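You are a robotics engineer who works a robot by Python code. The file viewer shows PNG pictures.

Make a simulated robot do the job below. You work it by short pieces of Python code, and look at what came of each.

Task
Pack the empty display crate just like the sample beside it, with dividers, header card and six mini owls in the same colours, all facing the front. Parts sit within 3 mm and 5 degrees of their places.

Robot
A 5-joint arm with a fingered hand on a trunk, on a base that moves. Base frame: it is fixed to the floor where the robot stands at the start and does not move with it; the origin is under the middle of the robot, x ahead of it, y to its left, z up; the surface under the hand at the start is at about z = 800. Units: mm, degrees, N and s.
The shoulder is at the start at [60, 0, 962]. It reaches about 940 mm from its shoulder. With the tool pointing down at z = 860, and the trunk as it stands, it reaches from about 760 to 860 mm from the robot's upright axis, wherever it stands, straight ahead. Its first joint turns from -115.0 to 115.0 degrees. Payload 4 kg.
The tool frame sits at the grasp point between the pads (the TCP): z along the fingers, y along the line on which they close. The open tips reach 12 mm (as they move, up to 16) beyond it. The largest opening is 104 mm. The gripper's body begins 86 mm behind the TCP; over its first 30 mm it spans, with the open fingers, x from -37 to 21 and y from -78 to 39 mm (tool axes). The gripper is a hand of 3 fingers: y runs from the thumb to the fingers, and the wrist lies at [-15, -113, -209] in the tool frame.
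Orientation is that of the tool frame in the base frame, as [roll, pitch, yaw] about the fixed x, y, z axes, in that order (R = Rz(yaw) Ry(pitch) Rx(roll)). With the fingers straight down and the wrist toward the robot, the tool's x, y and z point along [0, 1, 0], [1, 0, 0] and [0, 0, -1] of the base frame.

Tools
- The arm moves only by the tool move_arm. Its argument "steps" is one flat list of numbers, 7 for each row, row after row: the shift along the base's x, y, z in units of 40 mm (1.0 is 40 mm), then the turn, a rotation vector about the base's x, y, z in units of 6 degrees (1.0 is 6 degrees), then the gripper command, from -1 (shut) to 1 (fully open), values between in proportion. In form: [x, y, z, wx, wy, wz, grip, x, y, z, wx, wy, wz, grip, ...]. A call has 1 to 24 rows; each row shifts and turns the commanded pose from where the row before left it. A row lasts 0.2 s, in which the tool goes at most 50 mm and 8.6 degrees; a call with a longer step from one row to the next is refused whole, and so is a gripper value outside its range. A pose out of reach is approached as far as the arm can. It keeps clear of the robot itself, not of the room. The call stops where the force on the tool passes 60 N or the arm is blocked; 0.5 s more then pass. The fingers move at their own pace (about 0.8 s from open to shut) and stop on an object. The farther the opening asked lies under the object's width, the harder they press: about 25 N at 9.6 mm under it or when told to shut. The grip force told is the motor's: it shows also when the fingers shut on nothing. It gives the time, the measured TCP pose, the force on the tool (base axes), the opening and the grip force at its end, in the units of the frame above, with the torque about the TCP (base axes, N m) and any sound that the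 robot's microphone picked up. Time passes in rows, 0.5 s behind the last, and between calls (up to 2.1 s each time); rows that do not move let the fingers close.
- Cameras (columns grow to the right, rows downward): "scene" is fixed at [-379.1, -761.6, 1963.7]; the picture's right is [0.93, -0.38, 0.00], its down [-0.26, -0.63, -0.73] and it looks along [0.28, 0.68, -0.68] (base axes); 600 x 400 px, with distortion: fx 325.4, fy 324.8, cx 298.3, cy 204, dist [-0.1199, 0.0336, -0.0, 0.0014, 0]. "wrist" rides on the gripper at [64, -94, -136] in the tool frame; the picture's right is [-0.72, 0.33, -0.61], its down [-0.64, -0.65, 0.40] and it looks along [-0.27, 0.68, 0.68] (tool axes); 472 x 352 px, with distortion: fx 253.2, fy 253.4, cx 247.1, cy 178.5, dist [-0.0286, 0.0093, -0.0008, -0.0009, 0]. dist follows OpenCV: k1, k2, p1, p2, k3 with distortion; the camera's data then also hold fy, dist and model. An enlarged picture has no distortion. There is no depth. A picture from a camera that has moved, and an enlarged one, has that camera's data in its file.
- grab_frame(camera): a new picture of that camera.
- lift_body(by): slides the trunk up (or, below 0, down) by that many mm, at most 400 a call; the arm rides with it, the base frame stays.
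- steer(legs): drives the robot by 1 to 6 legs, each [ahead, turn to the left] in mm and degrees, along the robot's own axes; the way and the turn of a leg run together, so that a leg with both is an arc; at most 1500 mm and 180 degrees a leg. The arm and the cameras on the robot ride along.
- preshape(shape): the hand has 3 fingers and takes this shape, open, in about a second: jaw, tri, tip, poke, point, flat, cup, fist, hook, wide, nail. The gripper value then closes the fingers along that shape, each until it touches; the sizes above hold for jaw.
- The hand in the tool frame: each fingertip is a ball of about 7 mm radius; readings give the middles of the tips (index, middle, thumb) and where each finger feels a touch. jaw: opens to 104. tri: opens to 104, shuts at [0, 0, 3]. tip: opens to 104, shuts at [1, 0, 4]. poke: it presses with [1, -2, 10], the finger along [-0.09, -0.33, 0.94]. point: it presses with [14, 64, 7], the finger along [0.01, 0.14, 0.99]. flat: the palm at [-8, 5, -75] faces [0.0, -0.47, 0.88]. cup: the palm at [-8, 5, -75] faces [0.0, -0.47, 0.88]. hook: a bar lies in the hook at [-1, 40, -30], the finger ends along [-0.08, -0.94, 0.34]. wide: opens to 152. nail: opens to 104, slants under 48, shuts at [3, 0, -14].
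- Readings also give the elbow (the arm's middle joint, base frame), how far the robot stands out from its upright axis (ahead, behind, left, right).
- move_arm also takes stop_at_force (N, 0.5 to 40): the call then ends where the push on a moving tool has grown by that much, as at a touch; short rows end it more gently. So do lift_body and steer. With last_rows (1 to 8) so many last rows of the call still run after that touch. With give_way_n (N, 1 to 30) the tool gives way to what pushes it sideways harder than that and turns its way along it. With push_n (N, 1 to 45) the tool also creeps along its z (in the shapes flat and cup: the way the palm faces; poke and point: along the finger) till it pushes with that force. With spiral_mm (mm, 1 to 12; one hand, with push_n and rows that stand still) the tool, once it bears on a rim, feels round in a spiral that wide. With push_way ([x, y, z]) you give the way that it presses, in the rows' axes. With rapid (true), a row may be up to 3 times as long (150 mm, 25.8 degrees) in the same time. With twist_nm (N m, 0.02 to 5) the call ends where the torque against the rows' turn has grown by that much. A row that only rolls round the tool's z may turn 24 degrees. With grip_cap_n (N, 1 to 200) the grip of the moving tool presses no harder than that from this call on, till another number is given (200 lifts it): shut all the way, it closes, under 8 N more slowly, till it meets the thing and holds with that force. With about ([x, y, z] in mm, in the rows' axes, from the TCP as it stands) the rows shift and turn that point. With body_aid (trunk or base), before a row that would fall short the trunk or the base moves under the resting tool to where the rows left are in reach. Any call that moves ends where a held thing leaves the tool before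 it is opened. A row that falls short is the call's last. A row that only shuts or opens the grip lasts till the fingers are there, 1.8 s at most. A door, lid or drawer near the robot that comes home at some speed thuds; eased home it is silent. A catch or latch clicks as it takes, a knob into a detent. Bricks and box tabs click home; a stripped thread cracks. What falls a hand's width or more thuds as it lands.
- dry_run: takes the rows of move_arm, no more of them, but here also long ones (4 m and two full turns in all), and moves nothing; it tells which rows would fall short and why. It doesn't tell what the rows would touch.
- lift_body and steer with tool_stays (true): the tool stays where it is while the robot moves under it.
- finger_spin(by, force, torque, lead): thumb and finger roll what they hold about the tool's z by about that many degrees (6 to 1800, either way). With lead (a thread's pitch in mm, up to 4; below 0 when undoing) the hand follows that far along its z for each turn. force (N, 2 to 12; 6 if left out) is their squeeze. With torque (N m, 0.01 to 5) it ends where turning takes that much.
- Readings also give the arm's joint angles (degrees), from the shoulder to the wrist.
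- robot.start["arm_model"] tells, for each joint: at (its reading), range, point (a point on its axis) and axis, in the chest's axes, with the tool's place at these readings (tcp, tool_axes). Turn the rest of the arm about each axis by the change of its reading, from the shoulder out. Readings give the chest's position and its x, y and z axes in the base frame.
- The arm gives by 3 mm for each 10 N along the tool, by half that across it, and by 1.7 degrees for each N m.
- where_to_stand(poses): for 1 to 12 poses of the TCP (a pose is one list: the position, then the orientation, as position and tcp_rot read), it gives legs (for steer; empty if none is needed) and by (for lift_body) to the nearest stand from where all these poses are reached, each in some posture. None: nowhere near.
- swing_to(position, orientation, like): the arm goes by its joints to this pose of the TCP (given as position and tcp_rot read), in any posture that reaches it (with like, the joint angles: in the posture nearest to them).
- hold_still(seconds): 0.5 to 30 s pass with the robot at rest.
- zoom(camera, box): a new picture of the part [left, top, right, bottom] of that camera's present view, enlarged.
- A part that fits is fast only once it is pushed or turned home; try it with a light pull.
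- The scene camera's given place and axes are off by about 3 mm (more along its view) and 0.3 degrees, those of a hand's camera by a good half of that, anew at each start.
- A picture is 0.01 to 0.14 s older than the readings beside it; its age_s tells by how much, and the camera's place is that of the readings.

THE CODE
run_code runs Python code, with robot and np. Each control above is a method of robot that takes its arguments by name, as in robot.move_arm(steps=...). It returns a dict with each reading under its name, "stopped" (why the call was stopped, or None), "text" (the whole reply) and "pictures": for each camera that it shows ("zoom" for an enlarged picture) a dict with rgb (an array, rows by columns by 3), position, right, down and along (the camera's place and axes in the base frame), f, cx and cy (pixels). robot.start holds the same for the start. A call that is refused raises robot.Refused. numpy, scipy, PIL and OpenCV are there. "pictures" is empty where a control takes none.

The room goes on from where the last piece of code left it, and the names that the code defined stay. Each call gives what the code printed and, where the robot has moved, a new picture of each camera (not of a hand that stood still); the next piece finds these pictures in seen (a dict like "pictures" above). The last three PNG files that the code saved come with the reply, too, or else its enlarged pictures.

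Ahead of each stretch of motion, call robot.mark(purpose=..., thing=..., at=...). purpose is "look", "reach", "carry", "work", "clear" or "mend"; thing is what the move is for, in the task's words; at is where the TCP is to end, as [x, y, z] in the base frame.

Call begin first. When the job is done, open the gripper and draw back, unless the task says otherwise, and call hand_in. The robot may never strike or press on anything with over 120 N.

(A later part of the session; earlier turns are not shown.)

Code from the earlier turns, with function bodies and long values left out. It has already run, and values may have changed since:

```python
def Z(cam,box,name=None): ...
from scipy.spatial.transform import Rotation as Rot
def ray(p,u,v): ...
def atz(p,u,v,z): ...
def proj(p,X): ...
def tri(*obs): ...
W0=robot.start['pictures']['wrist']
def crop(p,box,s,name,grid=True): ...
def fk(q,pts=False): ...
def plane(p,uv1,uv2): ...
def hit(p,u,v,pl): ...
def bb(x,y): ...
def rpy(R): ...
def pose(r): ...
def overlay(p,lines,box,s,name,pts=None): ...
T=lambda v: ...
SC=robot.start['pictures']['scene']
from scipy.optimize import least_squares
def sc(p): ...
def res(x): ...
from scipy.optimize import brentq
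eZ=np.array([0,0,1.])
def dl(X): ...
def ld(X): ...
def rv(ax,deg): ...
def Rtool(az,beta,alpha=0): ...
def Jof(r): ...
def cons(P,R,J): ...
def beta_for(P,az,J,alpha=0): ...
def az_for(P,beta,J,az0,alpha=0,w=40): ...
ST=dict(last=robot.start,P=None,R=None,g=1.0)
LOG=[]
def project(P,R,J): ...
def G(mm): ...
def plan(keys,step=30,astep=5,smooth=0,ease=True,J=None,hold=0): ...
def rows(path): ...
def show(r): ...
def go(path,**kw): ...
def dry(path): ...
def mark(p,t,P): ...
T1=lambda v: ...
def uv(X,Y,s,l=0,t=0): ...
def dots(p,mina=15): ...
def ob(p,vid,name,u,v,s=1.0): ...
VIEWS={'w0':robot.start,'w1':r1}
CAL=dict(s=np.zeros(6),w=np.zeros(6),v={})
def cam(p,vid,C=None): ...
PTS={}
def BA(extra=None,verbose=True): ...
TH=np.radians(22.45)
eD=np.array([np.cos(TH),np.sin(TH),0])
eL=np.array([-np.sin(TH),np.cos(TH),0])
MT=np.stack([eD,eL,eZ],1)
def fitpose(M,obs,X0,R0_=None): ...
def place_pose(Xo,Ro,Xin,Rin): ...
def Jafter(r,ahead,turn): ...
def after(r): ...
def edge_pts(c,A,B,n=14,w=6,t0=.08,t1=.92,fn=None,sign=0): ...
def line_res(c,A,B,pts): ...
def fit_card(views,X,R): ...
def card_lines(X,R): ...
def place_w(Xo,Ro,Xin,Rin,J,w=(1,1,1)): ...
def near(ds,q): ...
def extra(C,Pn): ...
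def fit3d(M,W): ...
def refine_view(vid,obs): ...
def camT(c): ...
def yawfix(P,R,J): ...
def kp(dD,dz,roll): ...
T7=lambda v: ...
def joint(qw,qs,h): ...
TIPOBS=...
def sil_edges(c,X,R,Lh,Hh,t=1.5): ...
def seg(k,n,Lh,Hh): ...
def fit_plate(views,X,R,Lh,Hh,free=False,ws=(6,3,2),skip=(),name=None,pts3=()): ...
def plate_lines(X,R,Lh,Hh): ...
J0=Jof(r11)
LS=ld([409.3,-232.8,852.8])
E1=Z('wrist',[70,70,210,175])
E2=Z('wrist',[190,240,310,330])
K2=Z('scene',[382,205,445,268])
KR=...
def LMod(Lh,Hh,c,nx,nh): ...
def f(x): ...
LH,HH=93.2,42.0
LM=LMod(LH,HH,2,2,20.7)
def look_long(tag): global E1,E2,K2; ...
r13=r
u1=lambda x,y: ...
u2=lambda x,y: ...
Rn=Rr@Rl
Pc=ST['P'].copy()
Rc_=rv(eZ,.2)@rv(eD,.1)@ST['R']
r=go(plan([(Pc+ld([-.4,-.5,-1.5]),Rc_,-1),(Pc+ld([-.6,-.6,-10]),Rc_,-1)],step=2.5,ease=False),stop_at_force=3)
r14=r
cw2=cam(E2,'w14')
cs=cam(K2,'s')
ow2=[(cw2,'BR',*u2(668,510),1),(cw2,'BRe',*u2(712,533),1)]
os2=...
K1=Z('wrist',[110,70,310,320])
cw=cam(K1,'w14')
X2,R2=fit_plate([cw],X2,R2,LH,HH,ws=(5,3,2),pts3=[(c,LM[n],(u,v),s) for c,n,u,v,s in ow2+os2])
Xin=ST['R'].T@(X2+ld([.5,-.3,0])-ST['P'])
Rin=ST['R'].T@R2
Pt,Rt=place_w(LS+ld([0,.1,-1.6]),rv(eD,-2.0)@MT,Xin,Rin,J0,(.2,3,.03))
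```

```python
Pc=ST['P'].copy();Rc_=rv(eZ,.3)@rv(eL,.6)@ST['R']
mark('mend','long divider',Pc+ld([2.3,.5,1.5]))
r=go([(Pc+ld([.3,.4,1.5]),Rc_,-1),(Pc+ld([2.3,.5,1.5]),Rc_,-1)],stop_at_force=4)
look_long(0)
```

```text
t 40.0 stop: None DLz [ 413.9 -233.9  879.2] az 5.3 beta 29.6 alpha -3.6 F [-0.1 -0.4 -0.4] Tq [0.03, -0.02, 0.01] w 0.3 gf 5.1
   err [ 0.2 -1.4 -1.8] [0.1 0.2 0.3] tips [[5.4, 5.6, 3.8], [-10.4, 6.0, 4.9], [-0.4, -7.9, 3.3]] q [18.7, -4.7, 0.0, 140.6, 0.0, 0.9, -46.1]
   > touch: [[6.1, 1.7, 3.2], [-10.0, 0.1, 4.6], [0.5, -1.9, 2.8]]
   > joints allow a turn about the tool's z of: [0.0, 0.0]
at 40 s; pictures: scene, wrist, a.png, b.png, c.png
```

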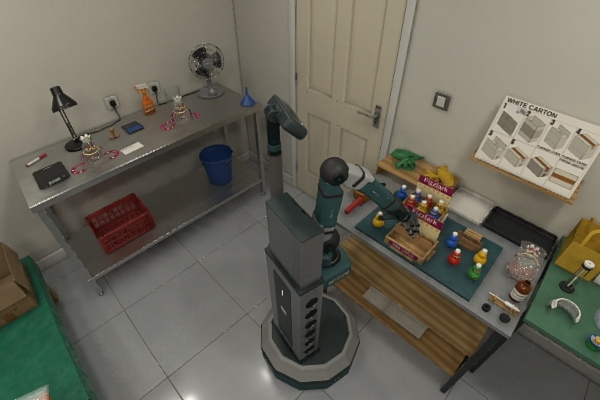

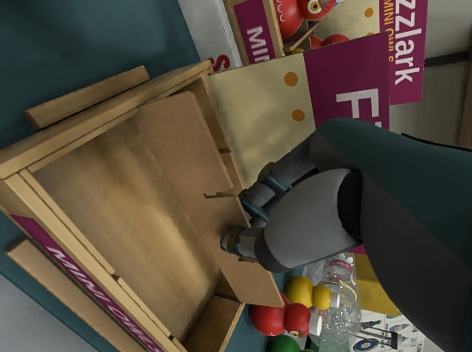

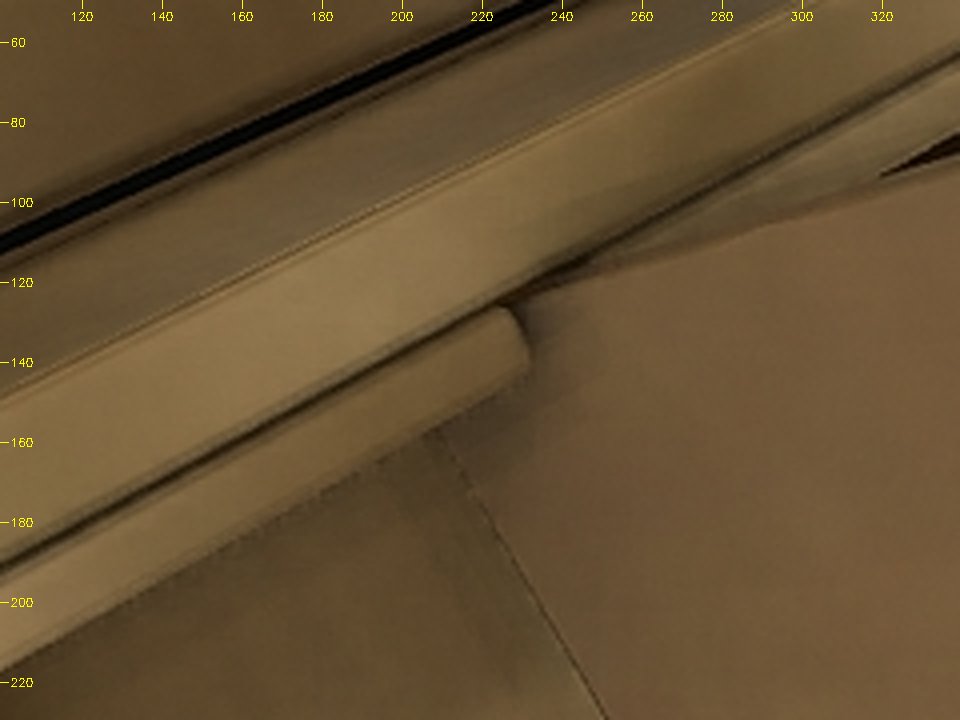

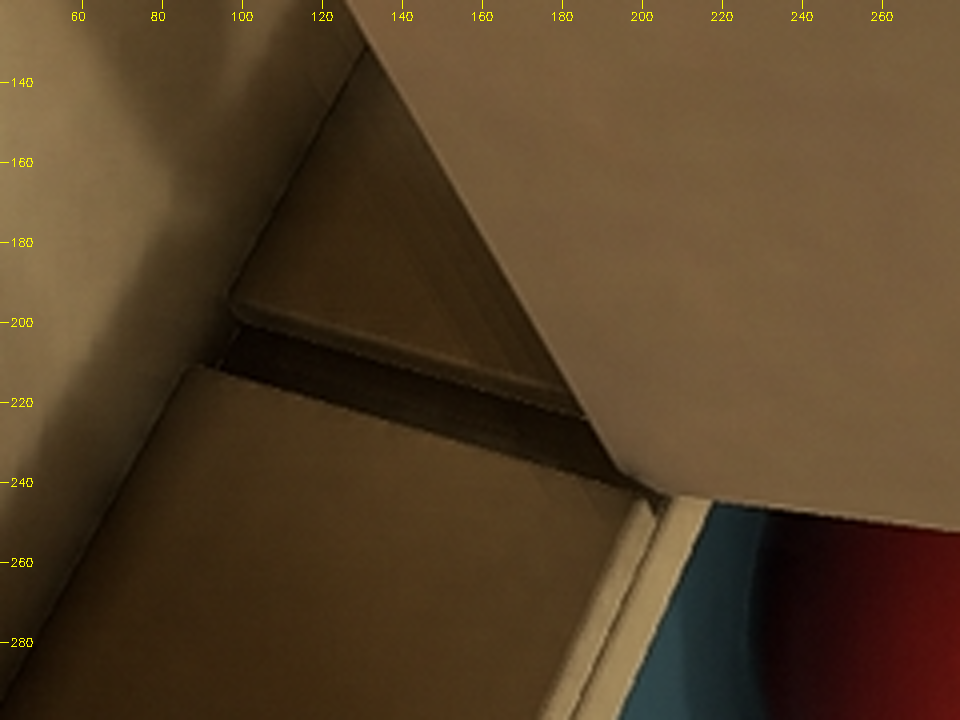

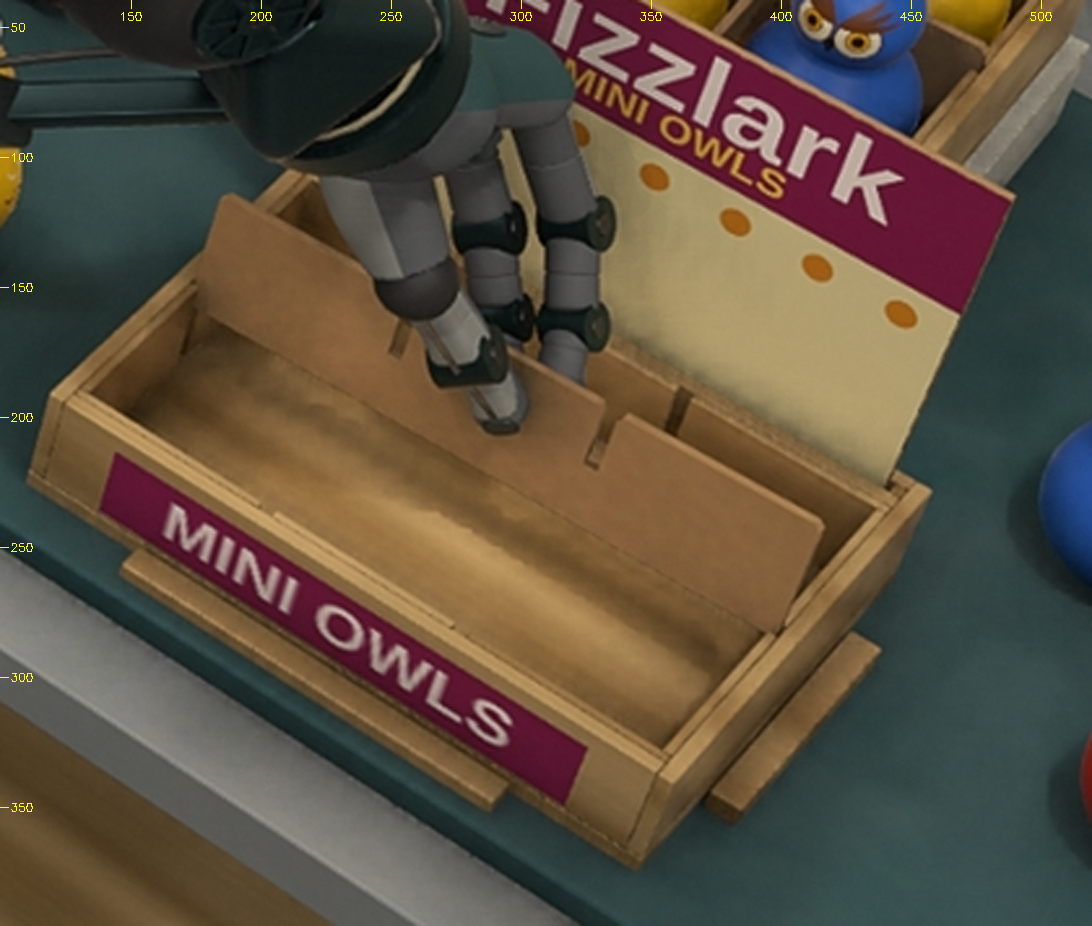

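```python
Pc=ST['P'].copy();Rc_=ST['R'].copy()
def kp(d,roll,tilt):
    P=Pc+ld(d);return P,yawfix(P,rv(eD,roll)@rv(eL,tilt)@Rc_,J0),-1
keys=[kp([-.3,0,-5],.5,0),kp([-2.5,-.5,-14],2,-1),kp([-3.5,-.8,-24],3,-2),kp([-3.8,-.8,-34],3.2,-2)]
path=plan(keys,step=3.5,ease=False);dry(path)
mark('work','long divider',Pc+ld([-3.8,-.8,-28]))
r=go(path,stop_at_force=5)
look_long(0)
```

```text
every row is in reach
fingertips at the last pose, as now bent (base frame): [[472.0, -54.0, 838.0], [479.0, -68.0, 846.0], [462.0, -64.0, 842.0]]
t 42.7 stop: stopped in row 10: the force on the tool changed by as much as was asked; the commanded pose now lies on the row's line, as far along as the tool got DLz [ 410.6 -235.2  850.3] az 0.8 beta 26.9 alpha -1.2 F [-0.6  0.6  0.5] Tq [0.0, 0.01, 0.0] w 0.3 gf 4.6
   err [ 0.8 -2.   3.3] [-0.2  0.1  0. ] tips [[5.4, 5.6, 3.8], [-10.4, 6.0, 4.9], [-0.4, -7.9, 3.3]] q [19.6, -0.9, 0.0, 142.8, 0.0, -5.5, -40.9]
   > touch: [[6.1, 1.3, 3.8], [-11.1, -0.3, 4.3], [0.6, -3.0, 3.5]]
   > joints allow a turn about the tool's z of: [0.0, 0.0]
   > stopped in row 10: the force on the tool changed by as much as was asked; the commanded pose now lies on the row's line, as far along as the tool got
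at 43 s; pictures: scene, wrist, a.png, b.png, c.png
```

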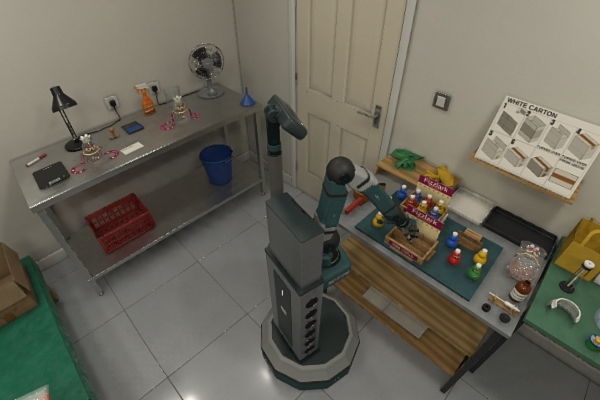

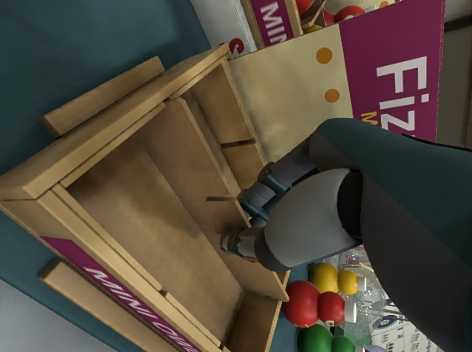

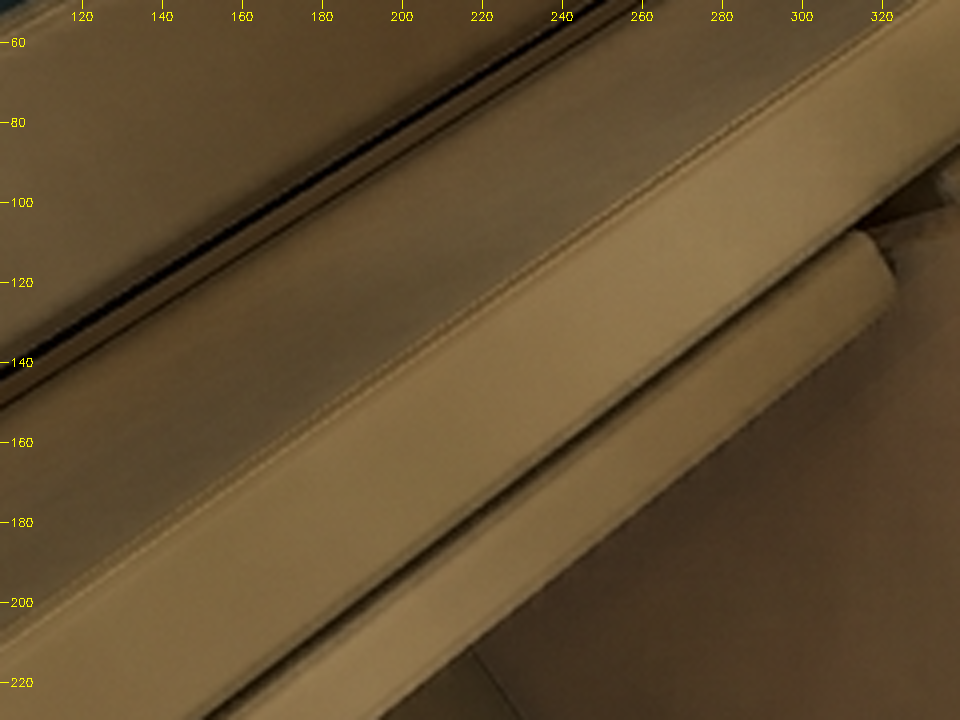

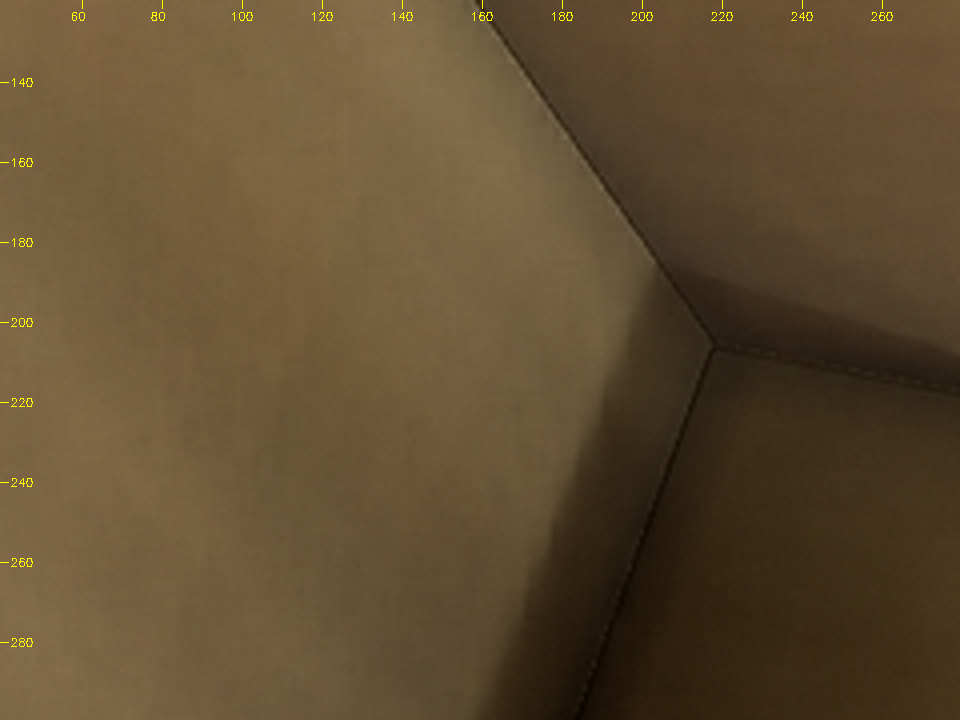

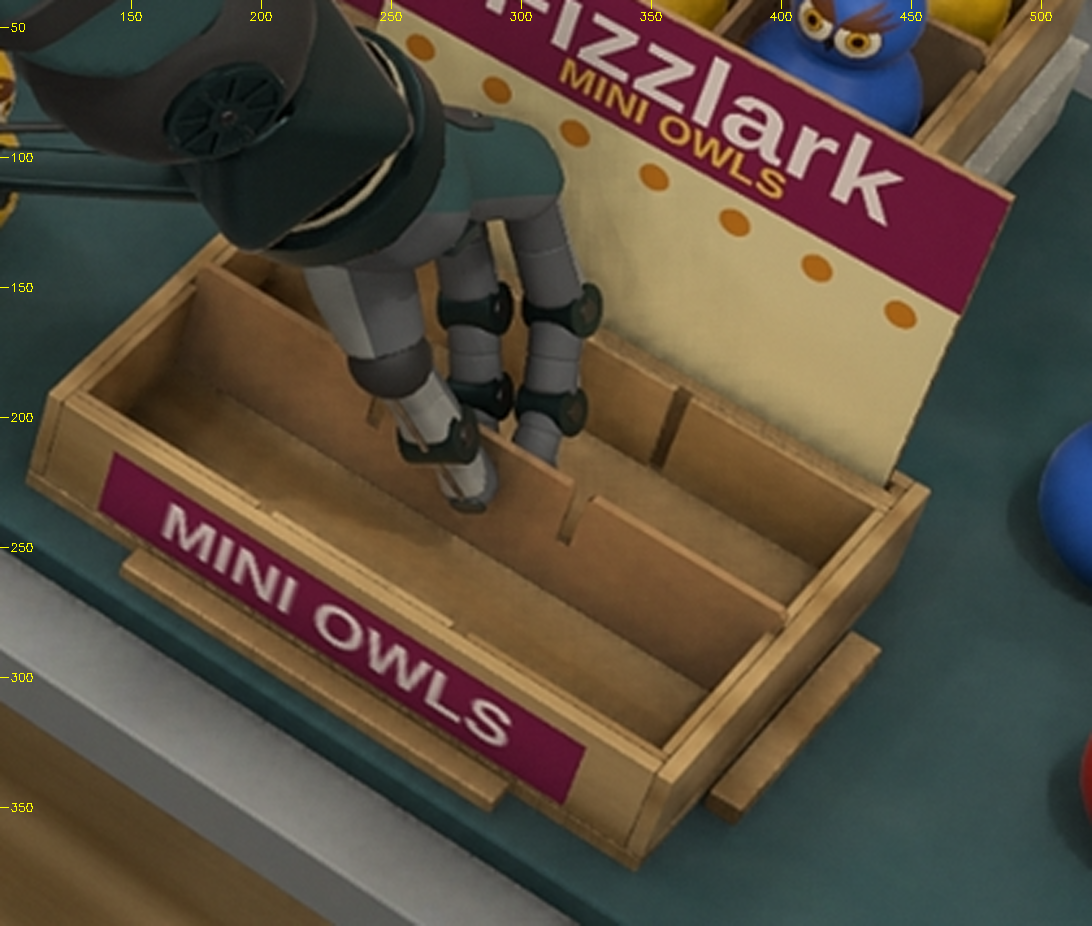

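```python
P_,R_=pose(r13);Rin_long=R_.T@Rn   # in-hand attitude seen with the light squeeze
print('in-hand vs square',np.degrees(Rot.from_matrix(Rin_long@(Rtool(0,29,0).T@MT).T).as_rotvec()))
DR=Rin_long@(Rtool(0,29,0).T@MT).T
def Jstand(cD,cL,h): return ld([cD+60*np.cos(np.radians(h)),cL+60*np.sin(np.radians(h)),962.8])
def ik(P,R,J,h):
    "joint angles for a pose, robot heading h in the table frame"
    Rb=rv(eZ,np.degrees(TH)+h);c=J-Rb@[60,0,0];Pl=Rb.T@(P-c);Rl_=Rb.T@R
    def f(q):
        p,Rq=fk(q);return np.r_[p-Pl,Rot.from_matrix(Rq@Rl_.T).as_rotvec()*200]
    s=least_squares(f,[-np.degrees(np.arctan2(Pl[1],Pl[0]-60)),30,80,30,0]);return s.x,round(float(np.abs(s.fun).max()),1)
R90=rv(eZ,-90)@MT
for cL in (-740,-800,-860):
    J=Jstand(-30,cL,-68)
    for nm,Dg,Lp in (('mid',620,-202.1),('front',589.7,-263.5)):
        Pg=ld([Dg,-449.5,846.5]);b_=beta_for(Pg,0,J,1);Rg=Rtool(0,b_,1)
        Xin=DR@Rg.T@(ld([Dg,-427.7,812])-Pg);Rin=DR@Rg.T@MT
        Pp,Rp=place_pose(ld([409.3,Lp,820.2]),R90,Xin,Rin)
        cl=brentq(lambda l:cons(Pp,Rp,Jstand(-30,l,-112)),0,900)
        print(cL,nm,'beta',round(b_,1),ik(Pg,Rg,J,-68),'place centre L',round(cl),dl(Pp),ik(Pp,Rp,Jstand(-30,cl,-112),-112))
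cs=cam(SC,'s')
for q,z_ in (((33,258),750),((97,398),750),((102,293),0),((265,195),0),((297,200),0)): print(dl(atz(cs,*q,z_)))
```

```text
in-hand vs square [ 3.9 -0.3  3.4]
-740 mid beta -22.4 (array([-94.3,  41.2,  81.7,  13.8,  33.7]), 0.0) place centre L 681 [ 387.5 -202.1  854.7] (array([-48. ,  81.2,  12.3,  28. ,  32.2]), 37.8)
-740 front beta -23.5 (array([-95.4,  37. ,  89.6,   9.7,  35.2]), 0.0) place centre L 585 [ 387.5 -263.5  854.7] (array([-49. ,  80.3,  12.3,  32.3,  33.1]), 22.2)
-800 mid beta -26.7 (array([-98.3,  45.5,  75.4,  13.8,  39.2]), 0.0) place centre L 563 [ 387.5 -202.1  854.7] (array([-51.5,  62. ,  45.1,  23.1,  36.1]), 0.0)
-800 front beta -28.1 (array([-99.5,  41.1,  83.8,   9.1,  40.8]), 0.0) place centre L 472 [ 387.5 -263.5  854.7] (array([-52.5,  55. ,  58.7,  15.7,  37.6]), 0.0)
-860 mid beta -31.2 (array([-102. ,   50.6,   67.5,   14.2,   44.4]), 0.0) place centre L 474 [ 387.5 -202.1  854.7] (array([-54.7,  45.2,  78.1,   4.5,  41. ]), 0.0)
-860 front beta -32.9 (array([-103.3,   46. ,   76.6,    8.7,   46.3]), 0.0) place centre L 386 [ 387.5 -263.5  854.7] (array([-55.8,  41.6,  85.3,  -0. ,  42.8]), 0.0)
[-937.9 1040.3  750. ]
[-927.2  165.8  750. ]
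[-803.  1288.3    0. ]
[ 731.8 1267.5   -0. ]
[ 892.2 1009.6    0. ]
at 43 s; pictures: none, as the robot has not moved
```

```python
def basepose(r):
    x,y,h=r['robot x, y, heading'];c=dl(r['chest position']);return np.array([c[0],c[1],h-np.degrees(TH)])
def drive(p,legs):
    p=np.array(p,float)
    for d,t in legs:
        m=np.radians(p[2]+t/2);ch=d*np.sinc(t/360);p=p+[ch*np.cos(m),ch*np.sin(m),t]
    return p
r15=r
Pc=ST['P'].copy();Rc_=ST['R'].copy();J0=Jof(r)
Pu=ld([392,-225,1030])
mark('clear','long divider',Pu)
ST['g']=G(14)
p2=plan([(Pc+[0,0,40],Rc_,G(14)),(Pu,Rc_,G(14))],step=30,smooth=.5)
r=go([(Pc,Rc_,G(14))]*2+p2)
b0=basepose(r);tgt=np.array([-5,-830,-68])
s=least_squares(lambda x:drive(b0,[[-50,x[0]],[x[1],x[2]]])-tgt,[-100,850,45]);legs=[[-50,float(s.x[0])],[float(s.x[1]),float(s.x[2])]];print(b0,legs)
K2=Z('scene',[382,205,445,268]);crop(K2,[100,40,520,396],2.6,'c.png')
```

```text
t 45.6 stop: None DLz [ 401.2 -228.2  983.2] az 0.8 beta 26.8 alpha -1.2 F [-1.2  0.7 -0.4] Tq [0.02, -0.02, 0.02] w 11.8 gf 0.0
   err [  9.2  -3.2 -46.8] [ 0.1 -0.   0. ] tips [[6.5, 14.4, 4.1], [-10.6, 13.5, 3.2], [0.3, -15.1, 3.8]] q [19.5, -17.8, 0.0, 133.0, 0.0, 21.1, -40.9]
   > out of reach, approached as far as the arm can: row 8 (row 8: joint 2 at its end (1 is at the shoulder); short by 7.0 mm and 0.0 degrees)
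   > joints allow a turn about the tool's z of: [0.0, 0.0]
[ -0.2  -0.  -11.3] [[-50, -98.42198362847498], [888.0701754220821, 41.77198362847497]]
at 46 s; pictures: scene, wrist, c.png
```

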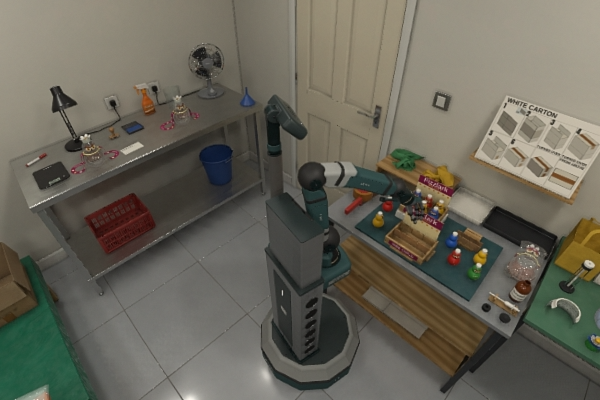

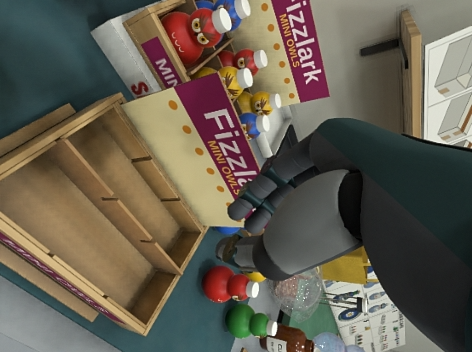

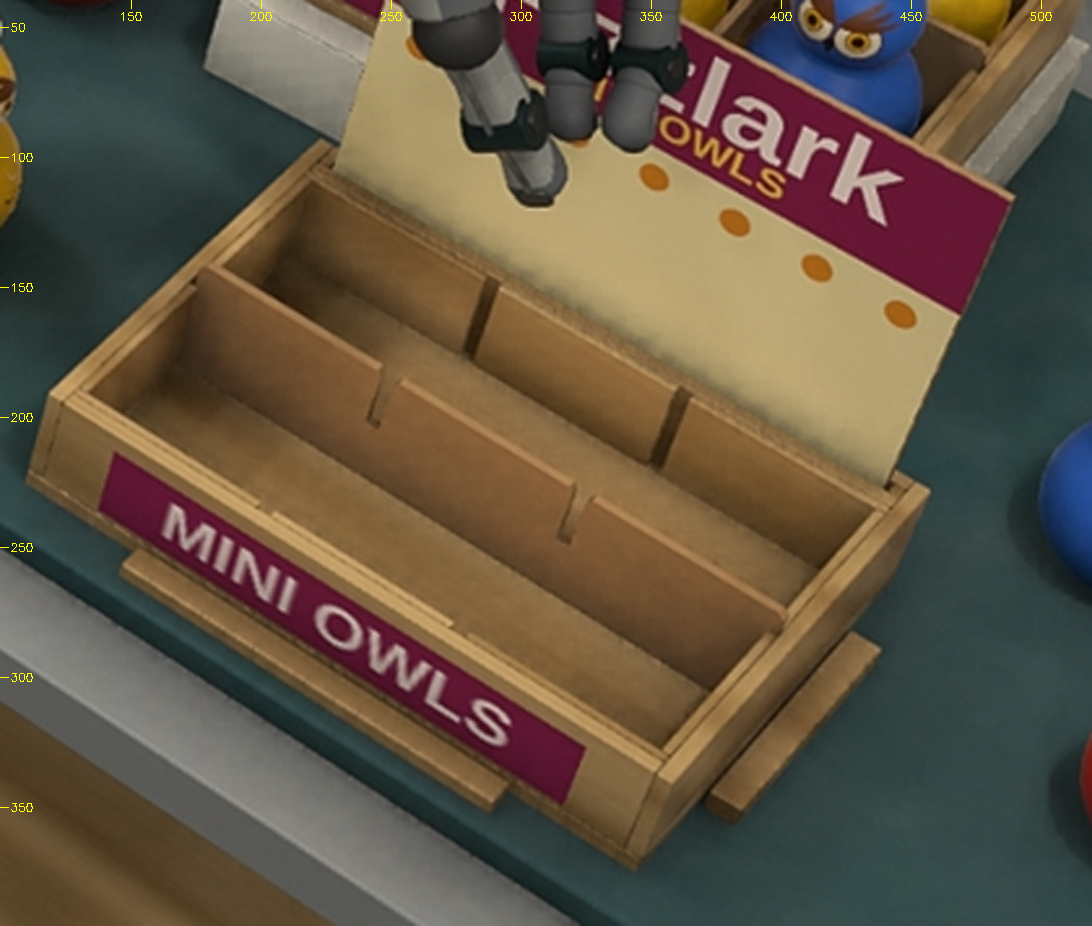

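```python
r16=r;VIEWS['w16']=r16
N1=Z('wrist',[0,85,225,345])
_go=go
def go(path,**kw):
    r=None
    for i in range(0,len(path),24):
        part=path[i:i+24]
        r=robot.move_arm(steps=rows(part),**kw)
        ST['last']=r;LOG.append(r);ST['P'],ST['R'],ST['g']=part[-1]
        show(r)
        if r['stopped'] or 'out of reach' in r['text']:
            ST['P'],ST['R']=pose(r);r['short']=True;break
    return r
ST['P'],ST['R']=pose(r)
mark('reach','short divider',ld([620,-449.5,846.5]))
r=robot.steer(legs=legs);after(r);print(basepose(r),r['stands out'])
crop(N1,[60,0,420,352],3,'a.png')
```

```text
t 58.4 stop: stopped in leg 2: the robot was blocked (the scanner: something stands in the base's way); the commanded pose is now the measured one DLz [   73.3 -1201.5   983.7] az -55.0 beta 26.9 alpha -1.2 F [-0.6  0.2  0.5] Tq [-0.01, -0.02, -0.02] w 11.8 gf 0.1
   err [-327.8 -973.3    0.5] [ -0.1   0.1 -55.7] tips [[6.5, 14.4, 4.1], [-10.6, 13.5, 3.2], [0.3, -15.1, 3.8]] q [19.6, -17.7, 0.0, 132.9, 0.0, 21.2, -40.9]
   > stops so far: 1
   > stopped in leg 2: the robot was blocked (the scanner: something stands in the base's way); the commanded pose is now the measured one
   base [315.2, -672.1, -44.4] J [  60.1 -797.5  961.7] chest [317.2, -672.1, 961.7]
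[  36.5 -742.3  -66.8] [491.0, 286.0, 326.0, 326.0]
at 58 s; pictures: scene, wrist, a.png
```

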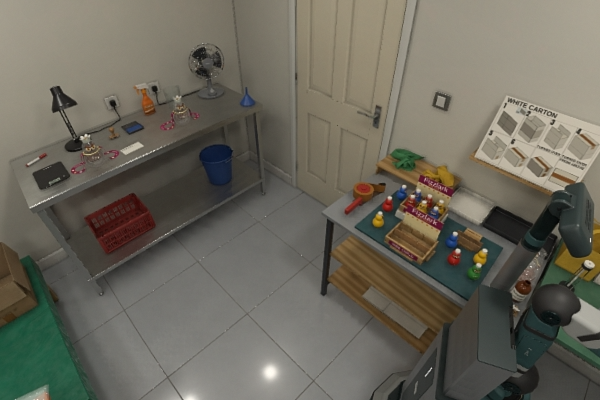

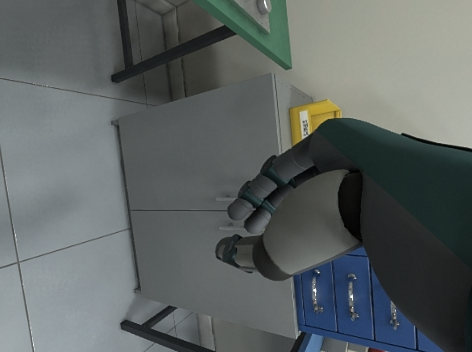

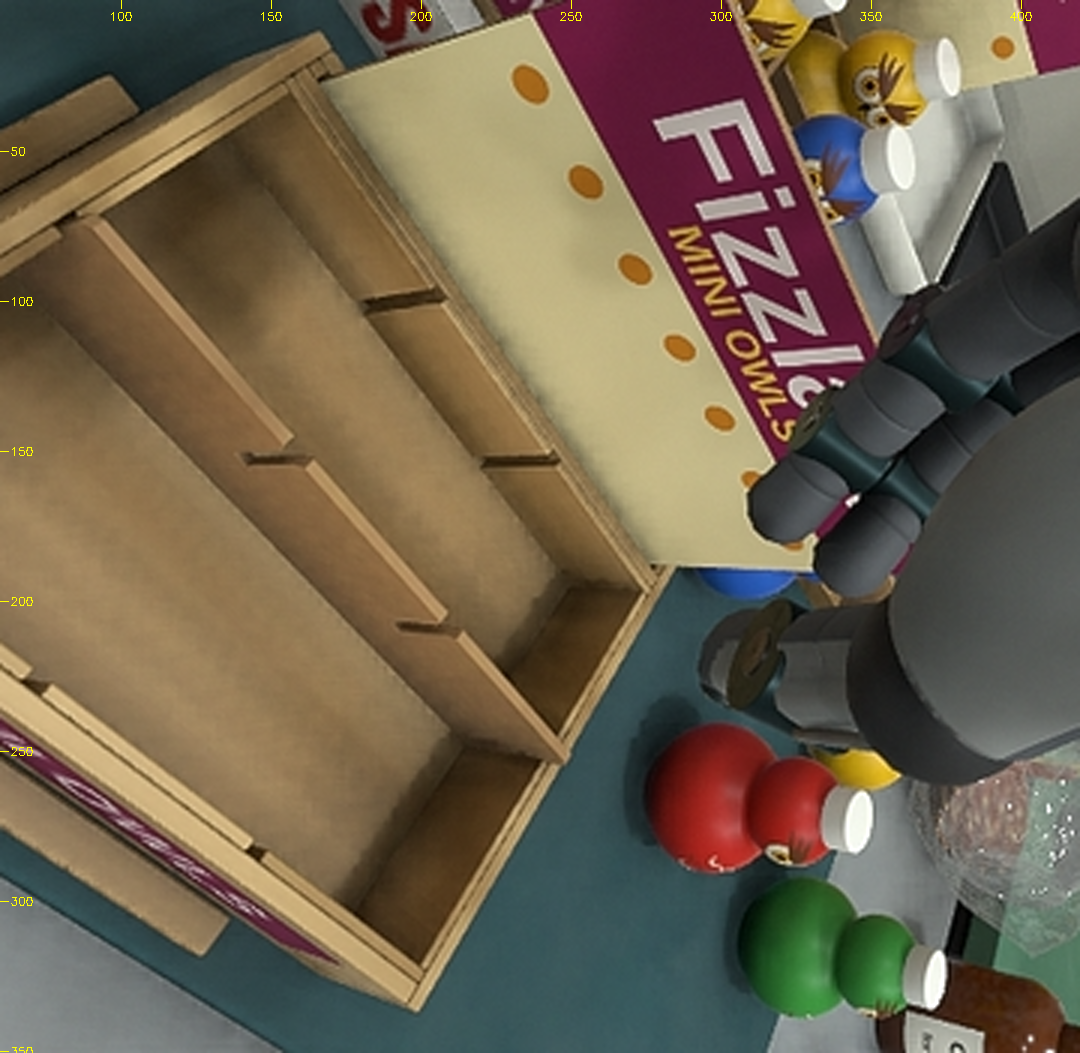

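```python
def fkw(q,r=None):
    r=r or ST['last'];J=Jof(r);Rb=rv(eZ,r['robot x, y, heading'][2]);p,R=fk(q);return Rb@(p-[60,0,0])+J,Rb@R
def ikr(P,R,r=None):
    r=r or ST['last'];return ik(P,R,Jof(r),basepose(r)[2])
def check(path,r=None):
    Q=np.array([ikr(P,R,r)[0] for P,R,g in path]);e=max(ikr(P,R,r)[1] for P,R,g in path[::3]);print('q min',Q.min(0),'max',Q.max(0),'err',e)
J0=Jof(ST['last'])
Pg=ld([620.3,-449.5,846.5]);b_=beta_for(Pg,0,J0,0);Rg=Rtool(0,b_,0);print(b_)
Pv=ld([560,-490,1000]);Rv=project(Pv,Rg,J0)
qa=ikr(ST['P'],ST['R'])[0];qb=ikr(Pv,Rv)[0];print(qa,qb)
keys=[]
for t in np.linspace(0,1,9)[1:]:
    q=qa+(qb-qa)*t;P,R=fkw(q);P[2]+=25*np.sin(np.pi*t);keys.append((P,R,G(14)))
keys+=[(Pg+ld([-6,-4,85]),Rg,G(14)),(Pg+[0,0,50],Rg,G(14)),(Pg+[0,0,25],Rg,G(14))]
path=plan(keys,step=44,astep=7.8,smooth=.6);print(len(path));check(path)
for p in path[::2]: print(dl(p[0]))
dry(path)
```

```text
-24.626624747285423
[ 19.6 -17.9 133.   21.4 -40.9] [-95.2  10.3 102.9  23.4  36.9]
29
q min [-95.8 -17.7  95.4  10.1 -39. ] max [ 16.8  30.2 132.3  26.7  37.3] err 0.0
[   94.6 -1201.7   986.3]
[  179.3 -1201.3   996.5]
[  261.9 -1182.8  1005.1]
[  339.7 -1149.9  1012.1]
[  411.6 -1104.7  1017.5]
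[  472.8 -1045.2  1020.5]
[ 522.2 -976.3 1021.6]
[ 562.3 -901.2 1021.2]
[ 585.6 -819.1 1018.7]
[ 597.4 -735.3 1015.2]
[ 597.3 -650.  1010.7]
[ 580.2 -566.8 1005.3]
[ 567.5 -490.7  992.5]
[ 609.9 -456.5  932.4]
[ 620.3 -449.5  871.5]
every row is in reach
fingertips at the last pose, as now bent (base frame): [[737.0, -257.0, 1001.0], [743.0, -271.0, 995.0], [712.0, -272.0, 999.0]]
at 58 s; pictures: scene, wrist
```

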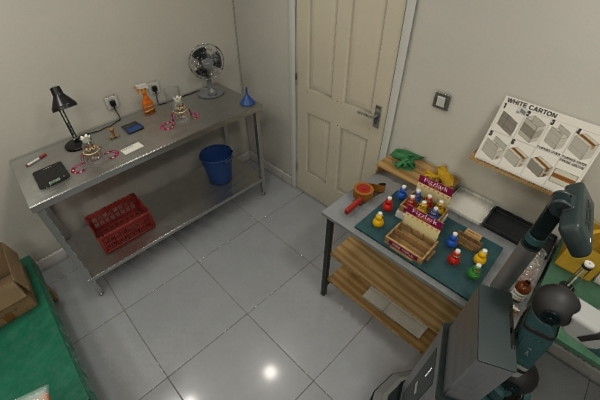

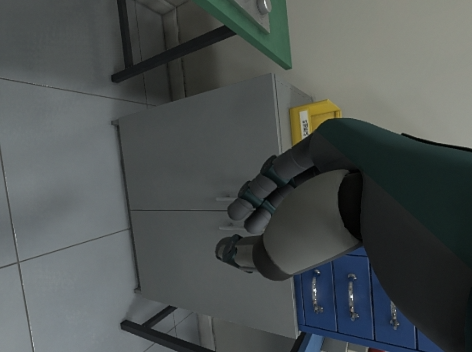

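```python
c0=cam(W0,'w0');cs=cam(SC,'s')
for n,qw,qs in (('stand',(291,41),(588,264)),('bottle',(247,160),(528,283)),('bagged owl top',(158,35),(536,249)),('blue thing',(340,92),(610,305))):
    X,e=tri((c0,*qw),(cs,*qs));print(n,dl(X),e)
```

```text
stand [ 665.6 -859.1  993.2] [0.47, 0.47]
bottle [ 493.6 -715.4  899.9] [2.58, 2.58]
bagged owl top [ 766.6 -690.3  857.9] [0.79, 0.79]
blue thing [ 555.1 -972.2  977. ] [15.7, 15.7]
at 58 s; pictures: none, as the robot has not moved
```

```python
def polar_keys(wp,q_end,g,r=None):
    "wp: list of (psi, radius, z); pitch sum and roll blend from the present to q_end"
    J=Jof(r or ST['last']);h=basepose(r or ST['last'])[2];qa=ikr(ST['P'],ST['R'])[0];out=[]
    for i,(ps,rad,z_) in enumerate(wp):
        t=(i+1)/(len(wp)+1);q=qa+(q_end-qa)*t;q[0]=h-ps;_,R=fkw(q)
        P=J+ld([rad*np.cos(np.radians(ps)),rad*np.sin(np.radians(ps)),0]);P[2]=z_
        out.append((P,project(P,R,J),g))
    return out
keys=polar_keys([(-72,425,1003),(-55,445,1022),(-38,458,1035),(-21,465,1040),(-4,475,1038),(12,505,1030),(24,550,1015)],qb,G(14))
keys+=[(Pv+ld([15,5,-15]),Rv,G(14)),(Pg+ld([-6,-4,85]),Rg,G(14)),(Pg+[0,0,50],Rg,G(14)),(Pg+[0,0,25],Rg,G(14))]
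path=plan(keys,step=44,astep=7.8,smooth=.8);print(len(path));check(path)
rw=np.array(rows(path)).reshape(-1,7);print(np.linalg.norm(rw[:,:3],axis=1).max()*40,np.linalg.norm(rw[:,3:6],axis=1).max()*6)
mark('reach','short divider',Pg)
r=go(path[:-24]) if len(path)>24 else None
r=go(path[-24:])
r17=r;VIEWS['w17']=r17
```

```text
28
q min [-95.8 -17.7  95.4  10.1 -39. ] max [ 16.8  30.2 132.2  29.9  37.3] err 0.0
42.605512349184984 3.777683104792132
t 59.7 stop: None DLz [  217.9 -1194.   1008.3] az -45.2 beta 19.5 alpha 2.7 F [ 0.2  0.8 -0.5] Tq [0.04, 0.0, -0.01] w 11.8 gf 0.0
   err [-1.3 -1.5  1.1] [-0.4  0.1 -0.1] tips [[6.5, 14.4, 4.1], [-10.6, 13.5, 3.2], [0.3, -15.1, 3.8]] q [1.0, -14.8, 0.0, 126.3, 0.0, 25.0, -28.9]
   > joints allow a turn about the tool's z of: [0.0, 0.0]
   > stops so far: 1
t 65.0 stop: None DLz [ 618.8 -448.7  871. ] az 0.1 beta -24.6 alpha -0.1 F [-0.9  0.7  0.2] Tq [0.02, 0.01, 0.0] w 11.8 gf 0.0
   err [-1.5  0.8 -0.5] [-0.   0.1  0.1] tips [[6.5, 14.4, 4.1], [-10.6, 13.5, 3.2], [0.3, -15.1, 3.8]] q [-95.9, 29.9, 0.0, 96.9, 0.0, 9.9, 37.3]
   > joints allow a turn about the tool's z of: [0.0, 0.0]
   > stops so far: 1
at 65 s; pictures: scene, wrist
```

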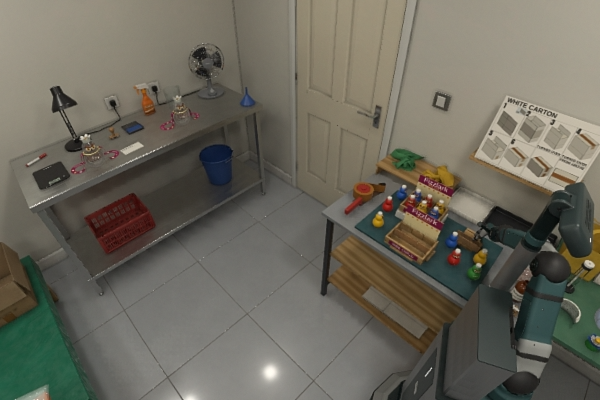

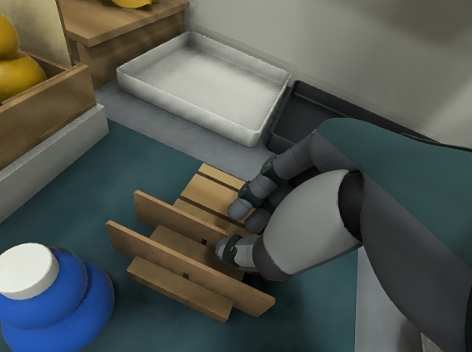

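```python
G1=Z('wrist',[95,150,290,335]);c=cam(G1,'w17')
SH=63.1
Xm=ld([620,-427.7,812.2]);Xf=ld([589.7,-427.7,812.2])
overlay(c,plate_lines(Xm,MT,SH,HH)+plate_lines(Xf,MT,SH,HH),[30,0,450,352],2.6,'a.png',[PTS[n] for n in PTS if n.startswith('bar')])
G3=Z('scene',[440,205,500,265]);P_,R_=pose(r17)
overlay(cam(G3,'s'),[],[100,0,500,396],2.4,'b.png',[P_+R_@f for f in r17['fingertips']])
```

```text
at 65 s; pictures: a.png, b.png
```

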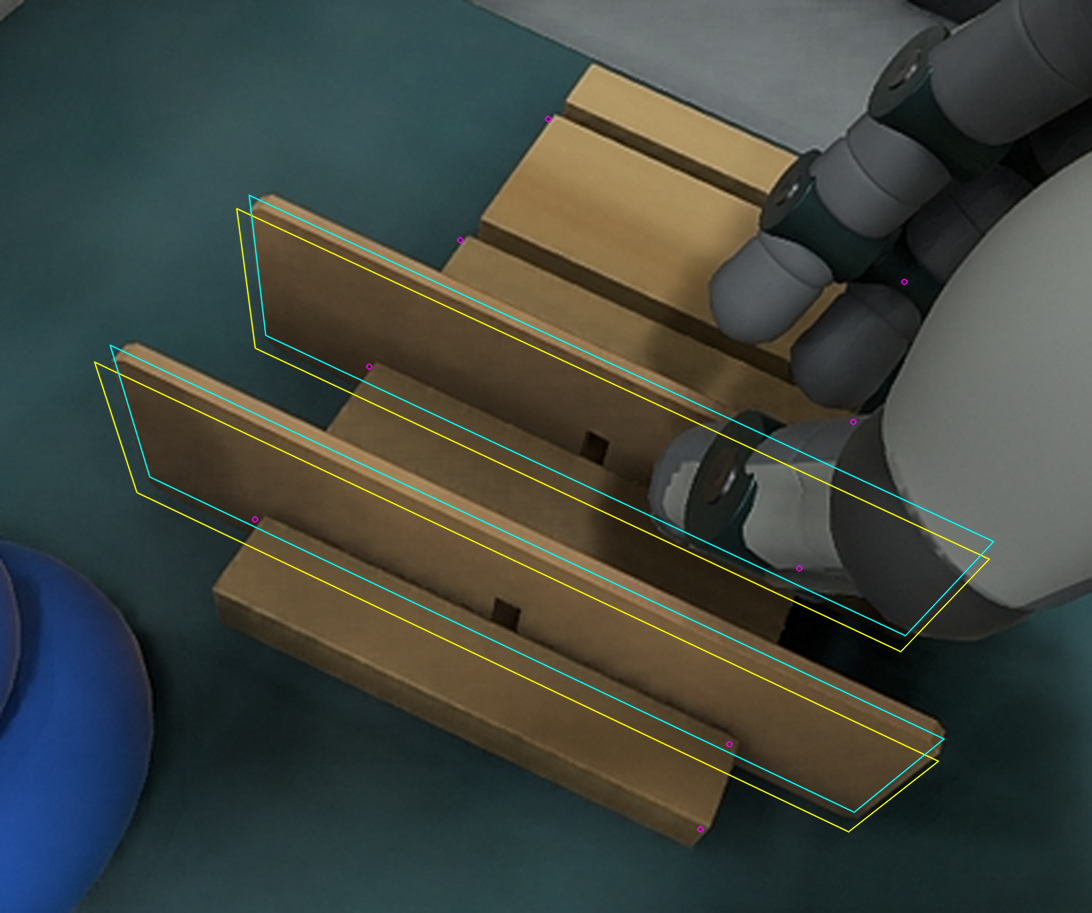

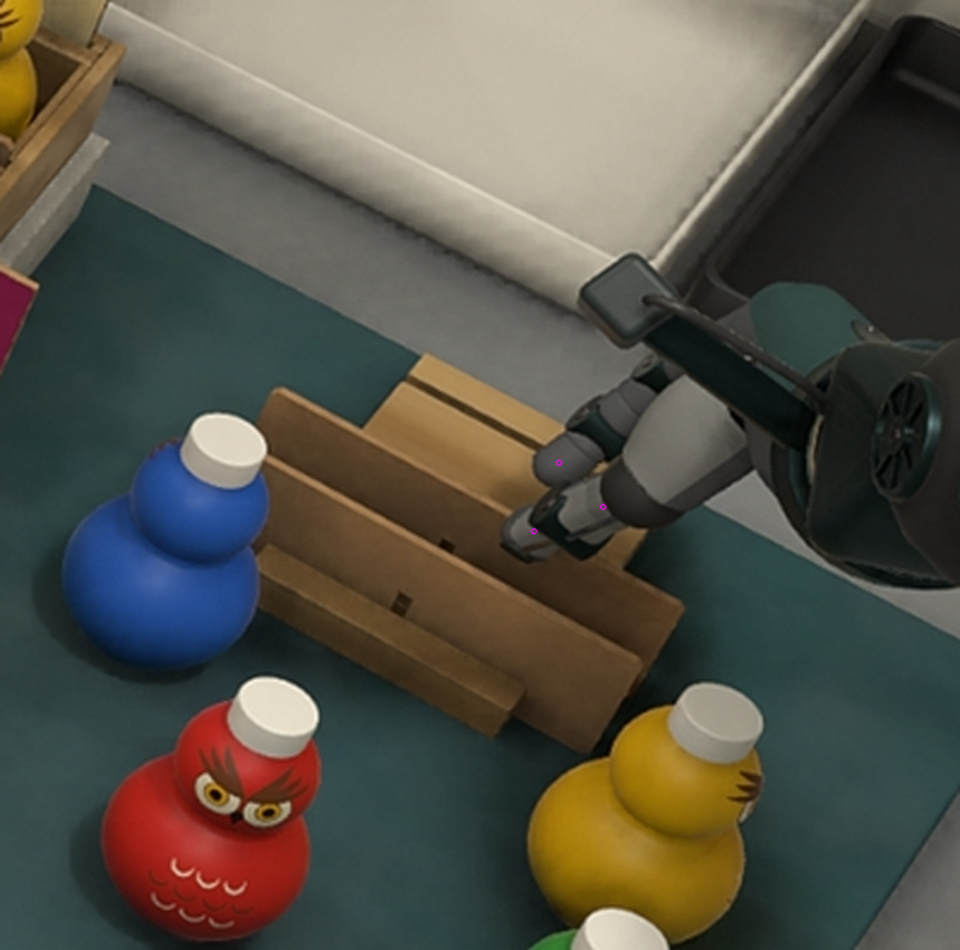

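```python
for n,q in dict(barBL=(264,516),barBR=(738,743),barFR=(707,828),bar2BL=(377,365),bar3BL=(468,237),bar4BL=(556,116)).items(): ob(G1,'w17',n,*uv(*q,2.6,30),1)
TIPOBS+=[(G3,'s','w17',P_+R_@r17['fingertips'][0],*uv(558,464,2.4,100),2)]
for n,q in dict(iBL=(292,90),s1a=(430,290),s1b=(441,304),s1aF=(357,301),s1bF=(367,315),s2a=(548,456),s2b=(556,465),iBR=(641,591),la=(58,238),f1a=(33,666),f1b=(51,684),f2a=(252,837),f2b=(265,848)).items(): ob(N1,'w16','k'+n,*uv(*q,3,60),1.2)
BA(extra,False);print(CAL['v'])
c=cam(G1,'w17')
print([dl(atz(c,*uv(*q,2.6,30),854.2)) for q in ((262,207),(272,194),(690,420),(700,405),(122,358),(136,343),(925,735),(935,718))])
print([dl(PTS[n]) for n in ('MtopL','MtopR','FtopL','barBL','kiBL','kiBR','kf1a','kf2b','ks1a','ks2b')])
```

```text
cost 34.0 n 529
scene [ 7.2 -0.2 -3.2  1.6  1.2  3.5] wrist [ 0.1  2.4  1.  -1.8 -0.6  1.4]
{'w0': array([ 0.7, -2. , -0.4,  0. ,  0. ,  0.2]), 'w1': array([-0.5, -0.8, -1.1,  0. , -0. ,  0.3]), 'w10': array([-0.5, -0.1,  0.2, -0.1, -0.5, -0.2]), 'w16': array([-0.8,  0.2, -0.2,  0. , -0.4,  0.3]), 'w17': array([-0.3,  0.5,  0.8, -0.6,  0.1, -0.3]), 'w2': array([-0. , -0.1,  1.4, -0.1, -0.3, -0.2]), 'w5': array([ 0.8,  0. , -0.1,  0.3,  0.3,  0. ]), 'w7': array([-0.2, -1.3, -0.3,  0.1,  0.1, -0.1]), 'w8': array([-0.6, -0.2, -0.8,  0.2,  0.8, -0.1])}
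[array([ 619.9, -367.2,  854.2]), array([ 622.6, -367. ,  854.2]), array([ 617.8, -440.7,  854.2]), array([ 620.8, -441.1,  854.2]), array([ 589.7, -366.9,  854.2]), array([ 592.4, -366.9,  854.2]), array([ 590.1, -487.3,  854.2]), array([ 592.8, -488. ,  854.2])]
[array([ 618.9, -366.8,  854.4]), array([ 619.2, -488.9,  853.3]), array([ 588.7, -366.5,  855.3]), array([ 588.1, -387.7,  826. ]), array([ 469.7, -141.7,  852.1]), array([ 469.6, -323.9,  852.1]), array([ 349.6, -199.6,  852.1]), array([ 349.6, -265.5,  852.1]), array([ 470.5, -199.8,  852.1]), array([ 470.5, -265.9,  852.1])]
at 65 s; pictures: none, as the robot has not moved
```

```python
Pc=ST['P'].copy();Rg=ST['R'].copy();Pg=Pc+ld([2.4,-.5,-24.7])
r=go(plan([(Pc+ld([2.4,-.5,-7]),Rg,G(14)),(Pg,Rg,G(14))],step=7,ease=False),stop_at_force=4)
if not r['stopped']:
    r=go([(ST['P'],ST['R'],-1.0)],grip_cap_n=5)
    mark('carry','short divider',ld([387.5,-202.1,854.7]))
    J0=Jof(r);u_=(Pg-J0)*[1,1,0];u_/=np.linalg.norm(u_)
    path=plan([(Pg+[0,0,25],Rg,-1),(Pg+[0,0,100],Rg,-1),(Pg-60*u_+[0,0,165],Rg,-1),(Pg-190*u_+[0,0,190],Rg,-1)],step=26,smooth=.8);check(path)
    r=go(path)
r18=r;VIEWS['w18']=r18
K1=Z('wrist',[110,130,330,330]);crop(K1,[30,0,450,352],2.6,'a.png')
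```

```text
t 66.5 stop: None DLz [ 620.3 -449.4  845.3] az 0.0 beta -24.6 alpha -0.0 F [ 0.1  0.2 -0.2] Tq [0.03, 0.0, -0.04] w 11.8 gf 0.1
   err [-2.4  0.6 -1.5] [0.  0.  0.1] tips [[6.5, 14.4, 4.1], [-10.6, 13.5, 3.2], [0.3, -15.1, 3.8]] q [-95.7, 32.7, 0.0, 97.1, 0.0, 6.8, 37.2]
   > joints allow a turn about the tool's z of: [0.0, 0.0]
   > stops so far: 1
t 67.4 stop: None DLz [ 620.5 -449.3  845.2] az 0.0 beta -24.6 alpha -0.0 F [-0.7  0.1  0.5] Tq [-0.03, -0.01, -0.02] w 0.0 gf 5.5
   err [-2.2  0.7 -1.6] [0.  0.  0.1] tips [[5.9, 6.8, 4.1], [-10.6, 7.0, 3.8], [0.1, -7.6, 3.7]] q [-95.7, 32.7, 0.0, 97.0, 0.0, 6.9, 37.2]
   > mean force: [-0.01, 0.02, 0.37]
   > touch: [[6.0, 1.5, 3.3], [-11.1, 0.9, 3.7], [-0.2, -1.8, 3.3]]
   > joints allow a turn about the tool's z of: [0.0, 0.0]
   > stops so far: 1
q min [-95.7 -10.5  92.4   8.7  36.4] max [-94.5  31.5 119.7  27.4  37.2] err 0.0
t 70.7 stop: None DLz [ 460.9 -550.7 1035.2] az -0.8 beta -24.1 alpha 0.5 F [-0.8 -0.3  0.4] Tq [-0.02, -0.03, 0.01] w 0.0 gf 5.2
   err [-0.1 -0.8 -1.6] [ 0.  -0.2 -0.2] tips [[6.0, 5.9, 4.0], [-10.6, 7.0, 3.8], [0.6, -8.0, 2.7]] q [-94.4, -10.5, 0.0, 119.8, 0.0, 27.3, 36.3]
   > touch: [[5.9, 1.7, 3.6], [-11.4, 2.3, 2.5], [0.1, -1.1, 3.9]]
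   > joints allow a turn about the tool's z of: [0.0, 0.0]
   > stops so far: 1
at 71 s; pictures: scene, wrist, a.png
```

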